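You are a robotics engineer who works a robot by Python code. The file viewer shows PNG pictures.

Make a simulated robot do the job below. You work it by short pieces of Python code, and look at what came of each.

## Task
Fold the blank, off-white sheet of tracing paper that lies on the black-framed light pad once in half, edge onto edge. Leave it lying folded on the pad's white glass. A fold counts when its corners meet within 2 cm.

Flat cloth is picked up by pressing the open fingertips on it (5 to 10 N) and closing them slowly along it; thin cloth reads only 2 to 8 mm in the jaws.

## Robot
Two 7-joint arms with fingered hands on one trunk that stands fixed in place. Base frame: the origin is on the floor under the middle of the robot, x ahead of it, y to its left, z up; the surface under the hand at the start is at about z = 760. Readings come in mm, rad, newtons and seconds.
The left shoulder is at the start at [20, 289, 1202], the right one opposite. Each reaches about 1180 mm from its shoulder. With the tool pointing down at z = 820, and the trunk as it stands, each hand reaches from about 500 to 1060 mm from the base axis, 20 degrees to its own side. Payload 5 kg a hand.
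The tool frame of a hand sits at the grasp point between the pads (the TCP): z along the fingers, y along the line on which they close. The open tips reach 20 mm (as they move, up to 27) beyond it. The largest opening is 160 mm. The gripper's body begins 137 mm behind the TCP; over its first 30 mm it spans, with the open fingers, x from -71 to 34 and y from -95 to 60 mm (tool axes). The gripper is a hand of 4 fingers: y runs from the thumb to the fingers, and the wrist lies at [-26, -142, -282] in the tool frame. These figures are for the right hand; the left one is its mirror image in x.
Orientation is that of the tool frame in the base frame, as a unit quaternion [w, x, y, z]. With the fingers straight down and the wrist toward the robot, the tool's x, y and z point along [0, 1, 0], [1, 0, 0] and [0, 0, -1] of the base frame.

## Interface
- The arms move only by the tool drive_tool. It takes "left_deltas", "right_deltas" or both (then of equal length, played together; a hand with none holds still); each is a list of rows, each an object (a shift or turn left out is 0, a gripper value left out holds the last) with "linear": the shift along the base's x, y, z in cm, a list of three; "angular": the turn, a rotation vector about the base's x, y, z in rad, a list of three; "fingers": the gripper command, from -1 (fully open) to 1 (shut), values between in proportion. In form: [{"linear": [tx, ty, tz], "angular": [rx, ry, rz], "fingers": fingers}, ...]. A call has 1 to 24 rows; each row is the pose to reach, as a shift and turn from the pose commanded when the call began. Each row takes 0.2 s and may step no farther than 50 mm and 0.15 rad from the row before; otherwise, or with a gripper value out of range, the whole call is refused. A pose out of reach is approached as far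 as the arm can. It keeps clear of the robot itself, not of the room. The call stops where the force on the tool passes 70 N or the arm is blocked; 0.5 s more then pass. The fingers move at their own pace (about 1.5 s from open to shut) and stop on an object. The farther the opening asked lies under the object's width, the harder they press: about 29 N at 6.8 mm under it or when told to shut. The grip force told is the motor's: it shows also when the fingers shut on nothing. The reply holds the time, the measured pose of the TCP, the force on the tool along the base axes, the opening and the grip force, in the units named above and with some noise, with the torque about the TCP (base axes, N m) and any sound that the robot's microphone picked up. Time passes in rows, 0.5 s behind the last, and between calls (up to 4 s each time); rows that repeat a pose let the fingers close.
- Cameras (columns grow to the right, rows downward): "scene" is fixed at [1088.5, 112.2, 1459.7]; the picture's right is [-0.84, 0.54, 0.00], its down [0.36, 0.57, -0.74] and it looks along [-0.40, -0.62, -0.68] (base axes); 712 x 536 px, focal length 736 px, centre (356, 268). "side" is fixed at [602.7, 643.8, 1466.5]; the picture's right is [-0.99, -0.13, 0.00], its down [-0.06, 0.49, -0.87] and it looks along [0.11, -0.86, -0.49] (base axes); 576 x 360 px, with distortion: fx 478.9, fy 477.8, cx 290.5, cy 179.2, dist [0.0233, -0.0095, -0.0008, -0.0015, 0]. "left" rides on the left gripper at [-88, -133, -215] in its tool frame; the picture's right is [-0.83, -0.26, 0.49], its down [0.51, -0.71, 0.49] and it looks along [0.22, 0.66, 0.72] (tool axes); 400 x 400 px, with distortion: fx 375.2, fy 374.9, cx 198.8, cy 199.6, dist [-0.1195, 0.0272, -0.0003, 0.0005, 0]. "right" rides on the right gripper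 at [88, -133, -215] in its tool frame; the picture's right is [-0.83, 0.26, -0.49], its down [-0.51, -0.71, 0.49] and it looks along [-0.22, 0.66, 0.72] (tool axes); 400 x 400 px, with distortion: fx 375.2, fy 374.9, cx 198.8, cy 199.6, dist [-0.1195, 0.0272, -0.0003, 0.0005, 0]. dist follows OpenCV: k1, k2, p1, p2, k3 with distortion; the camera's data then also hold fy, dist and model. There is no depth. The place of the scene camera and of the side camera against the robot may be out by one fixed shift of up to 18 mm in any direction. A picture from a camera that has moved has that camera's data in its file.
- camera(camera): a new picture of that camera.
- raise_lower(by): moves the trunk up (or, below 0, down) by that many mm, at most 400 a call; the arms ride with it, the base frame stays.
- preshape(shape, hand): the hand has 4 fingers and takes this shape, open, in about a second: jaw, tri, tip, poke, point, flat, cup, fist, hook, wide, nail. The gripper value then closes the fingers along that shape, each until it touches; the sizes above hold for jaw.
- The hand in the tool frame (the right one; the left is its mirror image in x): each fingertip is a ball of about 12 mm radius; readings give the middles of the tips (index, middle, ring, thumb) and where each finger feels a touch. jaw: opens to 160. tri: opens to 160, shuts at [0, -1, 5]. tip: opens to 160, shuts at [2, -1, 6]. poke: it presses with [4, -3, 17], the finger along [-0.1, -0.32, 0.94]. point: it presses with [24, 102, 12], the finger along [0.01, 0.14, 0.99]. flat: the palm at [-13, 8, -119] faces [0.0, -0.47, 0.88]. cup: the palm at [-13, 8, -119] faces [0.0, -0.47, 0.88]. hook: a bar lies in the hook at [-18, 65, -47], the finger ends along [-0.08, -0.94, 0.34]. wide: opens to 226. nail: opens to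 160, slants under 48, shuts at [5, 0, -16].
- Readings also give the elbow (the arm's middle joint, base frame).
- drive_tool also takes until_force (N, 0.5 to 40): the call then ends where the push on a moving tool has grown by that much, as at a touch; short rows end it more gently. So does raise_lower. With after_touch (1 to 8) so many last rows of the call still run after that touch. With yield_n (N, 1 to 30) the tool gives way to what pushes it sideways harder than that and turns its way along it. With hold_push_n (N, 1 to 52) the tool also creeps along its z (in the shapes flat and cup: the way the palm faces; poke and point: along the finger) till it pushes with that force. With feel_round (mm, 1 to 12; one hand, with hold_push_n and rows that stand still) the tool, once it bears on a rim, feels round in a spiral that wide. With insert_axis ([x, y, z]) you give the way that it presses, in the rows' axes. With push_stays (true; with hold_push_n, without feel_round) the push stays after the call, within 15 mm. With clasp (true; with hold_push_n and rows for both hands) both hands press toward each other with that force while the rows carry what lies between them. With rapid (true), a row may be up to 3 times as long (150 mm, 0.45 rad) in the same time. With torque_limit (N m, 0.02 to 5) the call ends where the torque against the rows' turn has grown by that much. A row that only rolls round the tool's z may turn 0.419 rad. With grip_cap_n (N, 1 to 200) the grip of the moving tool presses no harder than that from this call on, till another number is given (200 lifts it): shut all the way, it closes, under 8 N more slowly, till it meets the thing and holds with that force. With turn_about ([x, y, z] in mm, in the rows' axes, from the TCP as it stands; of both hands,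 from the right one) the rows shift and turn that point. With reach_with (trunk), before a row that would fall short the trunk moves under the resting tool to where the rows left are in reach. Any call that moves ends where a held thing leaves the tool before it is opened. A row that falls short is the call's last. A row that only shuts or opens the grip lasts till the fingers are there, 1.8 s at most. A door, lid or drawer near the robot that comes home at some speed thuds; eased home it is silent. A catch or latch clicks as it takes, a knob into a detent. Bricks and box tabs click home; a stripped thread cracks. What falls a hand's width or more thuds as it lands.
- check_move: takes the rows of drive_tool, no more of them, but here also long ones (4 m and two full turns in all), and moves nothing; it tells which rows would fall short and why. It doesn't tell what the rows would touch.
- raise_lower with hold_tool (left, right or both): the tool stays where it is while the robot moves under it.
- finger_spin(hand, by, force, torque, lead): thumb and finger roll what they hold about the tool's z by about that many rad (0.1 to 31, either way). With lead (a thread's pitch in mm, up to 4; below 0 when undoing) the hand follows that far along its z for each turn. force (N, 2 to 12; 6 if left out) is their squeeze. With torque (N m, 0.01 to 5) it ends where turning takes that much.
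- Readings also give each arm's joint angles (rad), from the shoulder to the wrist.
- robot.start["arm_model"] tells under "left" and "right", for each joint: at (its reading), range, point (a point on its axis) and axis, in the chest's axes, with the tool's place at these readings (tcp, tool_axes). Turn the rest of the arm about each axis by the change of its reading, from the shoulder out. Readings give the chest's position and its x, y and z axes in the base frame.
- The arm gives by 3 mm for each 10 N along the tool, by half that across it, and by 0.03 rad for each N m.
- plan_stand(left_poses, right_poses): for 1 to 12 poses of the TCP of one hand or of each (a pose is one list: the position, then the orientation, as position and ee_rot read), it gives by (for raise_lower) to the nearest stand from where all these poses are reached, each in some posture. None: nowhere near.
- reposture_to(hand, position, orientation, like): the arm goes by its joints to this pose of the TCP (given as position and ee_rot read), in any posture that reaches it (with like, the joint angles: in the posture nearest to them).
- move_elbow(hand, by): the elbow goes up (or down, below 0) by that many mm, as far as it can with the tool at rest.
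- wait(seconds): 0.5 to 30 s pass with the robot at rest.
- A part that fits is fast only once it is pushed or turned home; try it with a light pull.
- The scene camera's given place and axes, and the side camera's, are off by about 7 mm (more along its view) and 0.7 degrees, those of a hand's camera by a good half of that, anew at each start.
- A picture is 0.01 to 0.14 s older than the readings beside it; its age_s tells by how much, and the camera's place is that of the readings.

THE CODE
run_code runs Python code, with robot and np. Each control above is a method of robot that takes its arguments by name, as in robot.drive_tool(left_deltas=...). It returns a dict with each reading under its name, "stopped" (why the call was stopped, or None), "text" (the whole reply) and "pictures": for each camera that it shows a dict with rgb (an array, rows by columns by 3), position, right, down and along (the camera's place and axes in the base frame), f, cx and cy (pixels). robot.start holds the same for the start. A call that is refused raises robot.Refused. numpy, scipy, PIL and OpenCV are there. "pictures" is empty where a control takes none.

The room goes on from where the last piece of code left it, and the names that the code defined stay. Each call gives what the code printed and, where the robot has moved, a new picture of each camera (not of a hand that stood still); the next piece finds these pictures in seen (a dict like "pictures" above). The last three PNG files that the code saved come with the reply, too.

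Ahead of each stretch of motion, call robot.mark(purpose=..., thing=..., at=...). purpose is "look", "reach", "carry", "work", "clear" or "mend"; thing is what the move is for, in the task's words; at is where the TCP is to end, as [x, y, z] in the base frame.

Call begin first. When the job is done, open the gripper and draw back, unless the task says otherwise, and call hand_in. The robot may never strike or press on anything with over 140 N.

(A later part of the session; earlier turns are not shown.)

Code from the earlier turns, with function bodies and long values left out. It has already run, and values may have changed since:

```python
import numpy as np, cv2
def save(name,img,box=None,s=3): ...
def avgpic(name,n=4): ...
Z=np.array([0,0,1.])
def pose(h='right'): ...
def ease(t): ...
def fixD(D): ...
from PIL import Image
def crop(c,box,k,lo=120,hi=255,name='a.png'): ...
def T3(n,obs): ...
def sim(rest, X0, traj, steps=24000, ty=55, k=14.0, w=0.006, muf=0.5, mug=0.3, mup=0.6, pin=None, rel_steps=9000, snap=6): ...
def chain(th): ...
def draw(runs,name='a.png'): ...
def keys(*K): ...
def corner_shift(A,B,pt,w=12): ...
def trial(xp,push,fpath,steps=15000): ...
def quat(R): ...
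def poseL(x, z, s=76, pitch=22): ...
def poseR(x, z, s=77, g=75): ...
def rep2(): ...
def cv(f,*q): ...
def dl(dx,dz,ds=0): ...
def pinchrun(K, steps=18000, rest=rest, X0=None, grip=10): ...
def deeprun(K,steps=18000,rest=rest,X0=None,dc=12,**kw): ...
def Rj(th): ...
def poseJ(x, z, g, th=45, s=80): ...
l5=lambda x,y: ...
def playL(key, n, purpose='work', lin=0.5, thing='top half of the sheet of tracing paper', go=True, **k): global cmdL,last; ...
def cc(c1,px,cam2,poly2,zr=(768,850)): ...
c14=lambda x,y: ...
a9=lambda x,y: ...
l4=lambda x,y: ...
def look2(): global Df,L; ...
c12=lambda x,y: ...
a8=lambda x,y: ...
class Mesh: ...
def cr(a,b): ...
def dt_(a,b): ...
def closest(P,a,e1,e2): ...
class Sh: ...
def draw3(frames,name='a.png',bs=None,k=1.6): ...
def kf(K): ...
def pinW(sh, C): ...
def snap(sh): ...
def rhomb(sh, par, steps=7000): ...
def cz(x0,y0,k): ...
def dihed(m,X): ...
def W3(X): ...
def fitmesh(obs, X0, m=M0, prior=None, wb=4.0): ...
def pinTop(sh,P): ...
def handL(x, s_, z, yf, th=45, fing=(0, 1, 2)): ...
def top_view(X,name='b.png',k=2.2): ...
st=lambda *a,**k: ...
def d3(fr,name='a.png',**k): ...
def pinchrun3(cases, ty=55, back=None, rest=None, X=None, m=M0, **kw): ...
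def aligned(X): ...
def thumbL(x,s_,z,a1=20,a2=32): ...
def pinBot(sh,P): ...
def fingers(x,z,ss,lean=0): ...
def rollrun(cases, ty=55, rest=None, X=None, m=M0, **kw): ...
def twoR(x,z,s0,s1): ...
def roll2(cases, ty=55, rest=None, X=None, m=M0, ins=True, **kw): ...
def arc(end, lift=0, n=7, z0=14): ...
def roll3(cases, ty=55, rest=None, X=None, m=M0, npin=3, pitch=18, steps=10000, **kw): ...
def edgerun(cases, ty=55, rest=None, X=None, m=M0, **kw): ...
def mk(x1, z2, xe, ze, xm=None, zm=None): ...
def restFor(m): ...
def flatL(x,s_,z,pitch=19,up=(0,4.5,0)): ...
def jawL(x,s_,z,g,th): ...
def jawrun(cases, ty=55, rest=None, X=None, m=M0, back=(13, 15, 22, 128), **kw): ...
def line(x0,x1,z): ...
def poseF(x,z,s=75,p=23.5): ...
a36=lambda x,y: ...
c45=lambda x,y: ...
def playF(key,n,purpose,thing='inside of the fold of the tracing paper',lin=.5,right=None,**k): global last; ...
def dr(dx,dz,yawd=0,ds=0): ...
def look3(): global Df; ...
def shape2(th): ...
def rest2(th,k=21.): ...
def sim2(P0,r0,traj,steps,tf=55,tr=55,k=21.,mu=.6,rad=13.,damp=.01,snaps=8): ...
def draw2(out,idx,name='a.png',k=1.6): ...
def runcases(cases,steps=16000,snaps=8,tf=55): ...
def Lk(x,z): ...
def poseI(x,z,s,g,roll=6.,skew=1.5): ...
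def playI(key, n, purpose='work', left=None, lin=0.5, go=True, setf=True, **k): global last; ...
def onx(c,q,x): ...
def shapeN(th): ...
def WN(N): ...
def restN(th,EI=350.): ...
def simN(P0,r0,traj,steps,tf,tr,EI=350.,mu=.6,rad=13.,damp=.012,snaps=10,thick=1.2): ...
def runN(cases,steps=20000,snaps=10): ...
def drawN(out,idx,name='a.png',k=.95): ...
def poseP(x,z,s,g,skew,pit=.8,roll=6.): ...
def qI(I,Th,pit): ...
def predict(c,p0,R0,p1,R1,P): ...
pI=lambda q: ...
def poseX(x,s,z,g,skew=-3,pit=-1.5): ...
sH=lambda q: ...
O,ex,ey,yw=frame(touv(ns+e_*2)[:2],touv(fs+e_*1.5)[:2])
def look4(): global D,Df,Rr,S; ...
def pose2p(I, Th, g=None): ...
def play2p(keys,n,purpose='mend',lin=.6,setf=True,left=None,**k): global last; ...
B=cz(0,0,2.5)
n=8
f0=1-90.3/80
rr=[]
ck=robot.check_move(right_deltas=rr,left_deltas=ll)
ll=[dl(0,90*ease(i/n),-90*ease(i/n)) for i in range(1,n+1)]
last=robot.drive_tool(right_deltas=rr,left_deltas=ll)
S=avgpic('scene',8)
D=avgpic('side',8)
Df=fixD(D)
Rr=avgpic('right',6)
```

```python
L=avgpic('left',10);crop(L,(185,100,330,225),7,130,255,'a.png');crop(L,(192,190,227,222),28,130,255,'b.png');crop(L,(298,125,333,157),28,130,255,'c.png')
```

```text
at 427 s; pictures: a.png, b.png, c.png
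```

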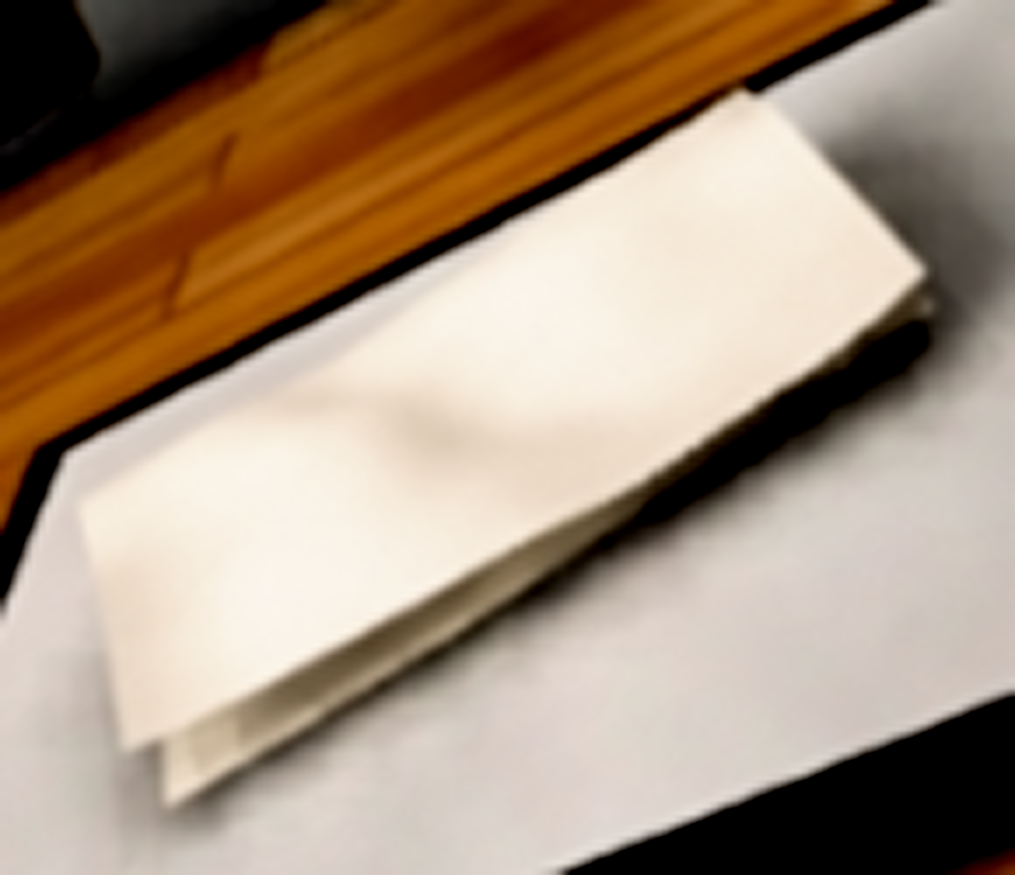

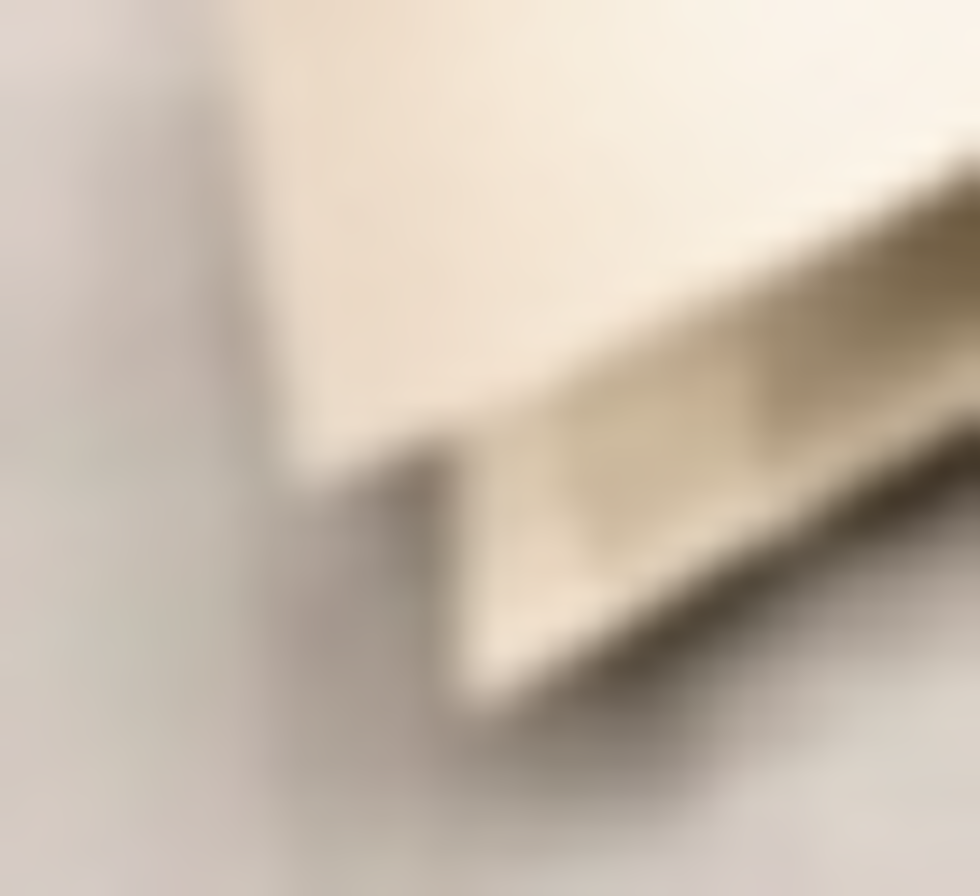

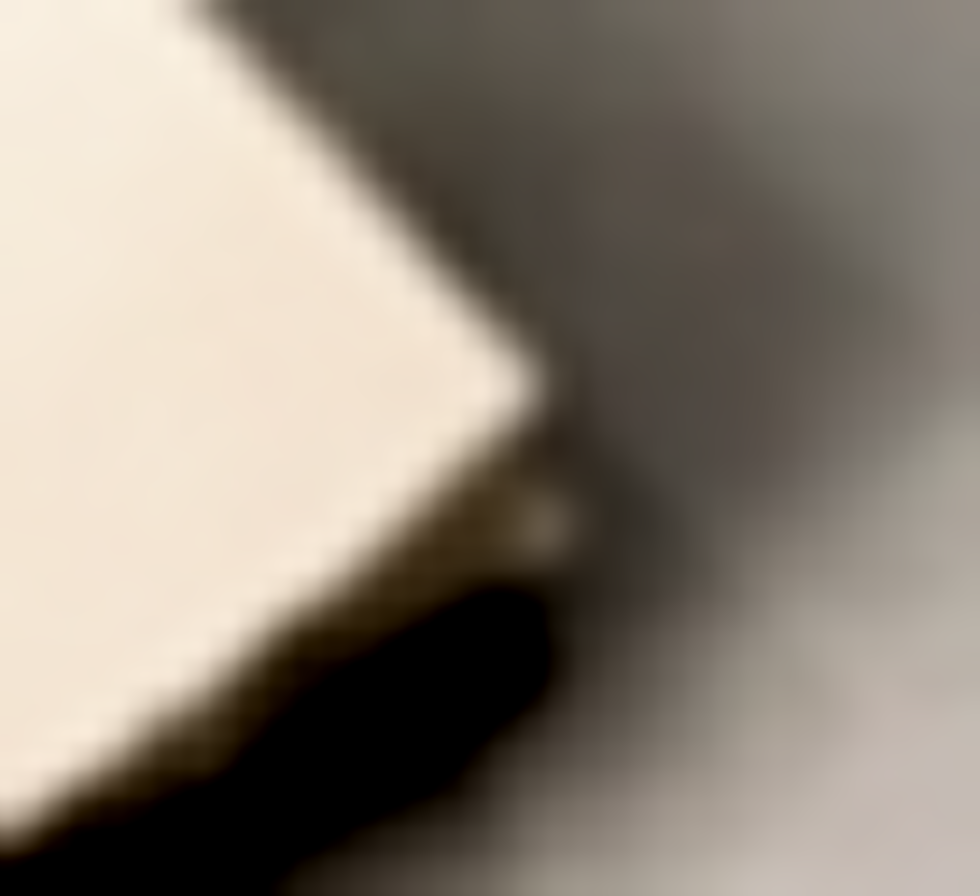

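```python
cN=cz(192,190,28);cS=cz(500,400,24)
f=T3('flapN',[(S,cS((665,382))),(L,cN((295,505)))]);b_=T3('botN',[(S,cS((512,622))),(L,cN((462,725)))]);print('near',np.linalg.norm(f-b_))
f=T3('flapN3',[(S,cS((665,382))),(L,cN((295,505))),(Df,cz(295,242,32)((560,470)))]);b_=T3('botN3',[(S,cS((512,622))),(L,cN((462,725))),(Df,cz(295,242,32)((465,580)))]);print('near',np.linalg.norm(f-b_))
cF=cz(298,125,28)
f=T3('flapF',[(Rr,B((197,514))),(L,cF((555,385)))]);b_=T3('botF',[(Rr,B((211,529))),(L,cF((570,530)))]);print('far',np.linalg.norm(f-b_))
```

```text
flapN [-103.2   -5.7  791. ] [2.2 2.2]
botN [-98.   -7.4 775.4] [2.1 2.1]
near 16.52728339480168
flapN3 [-103.9   -5.7  790.1] [2.9 1.8 1.7]
botN3 [-98.   -7.3 775.7] [1.9 2.4 0.5]
near 15.643580186024103
flapF [-101.9  145.3  785.7] [0.5 0.5]
botF [-92.7 144.  775.6] [0.2 0.2]
far 13.788364327838442
at 427 s; pictures: none, as the robot has not moved
```

Request:
hand_in()

```text
Handed in.
```

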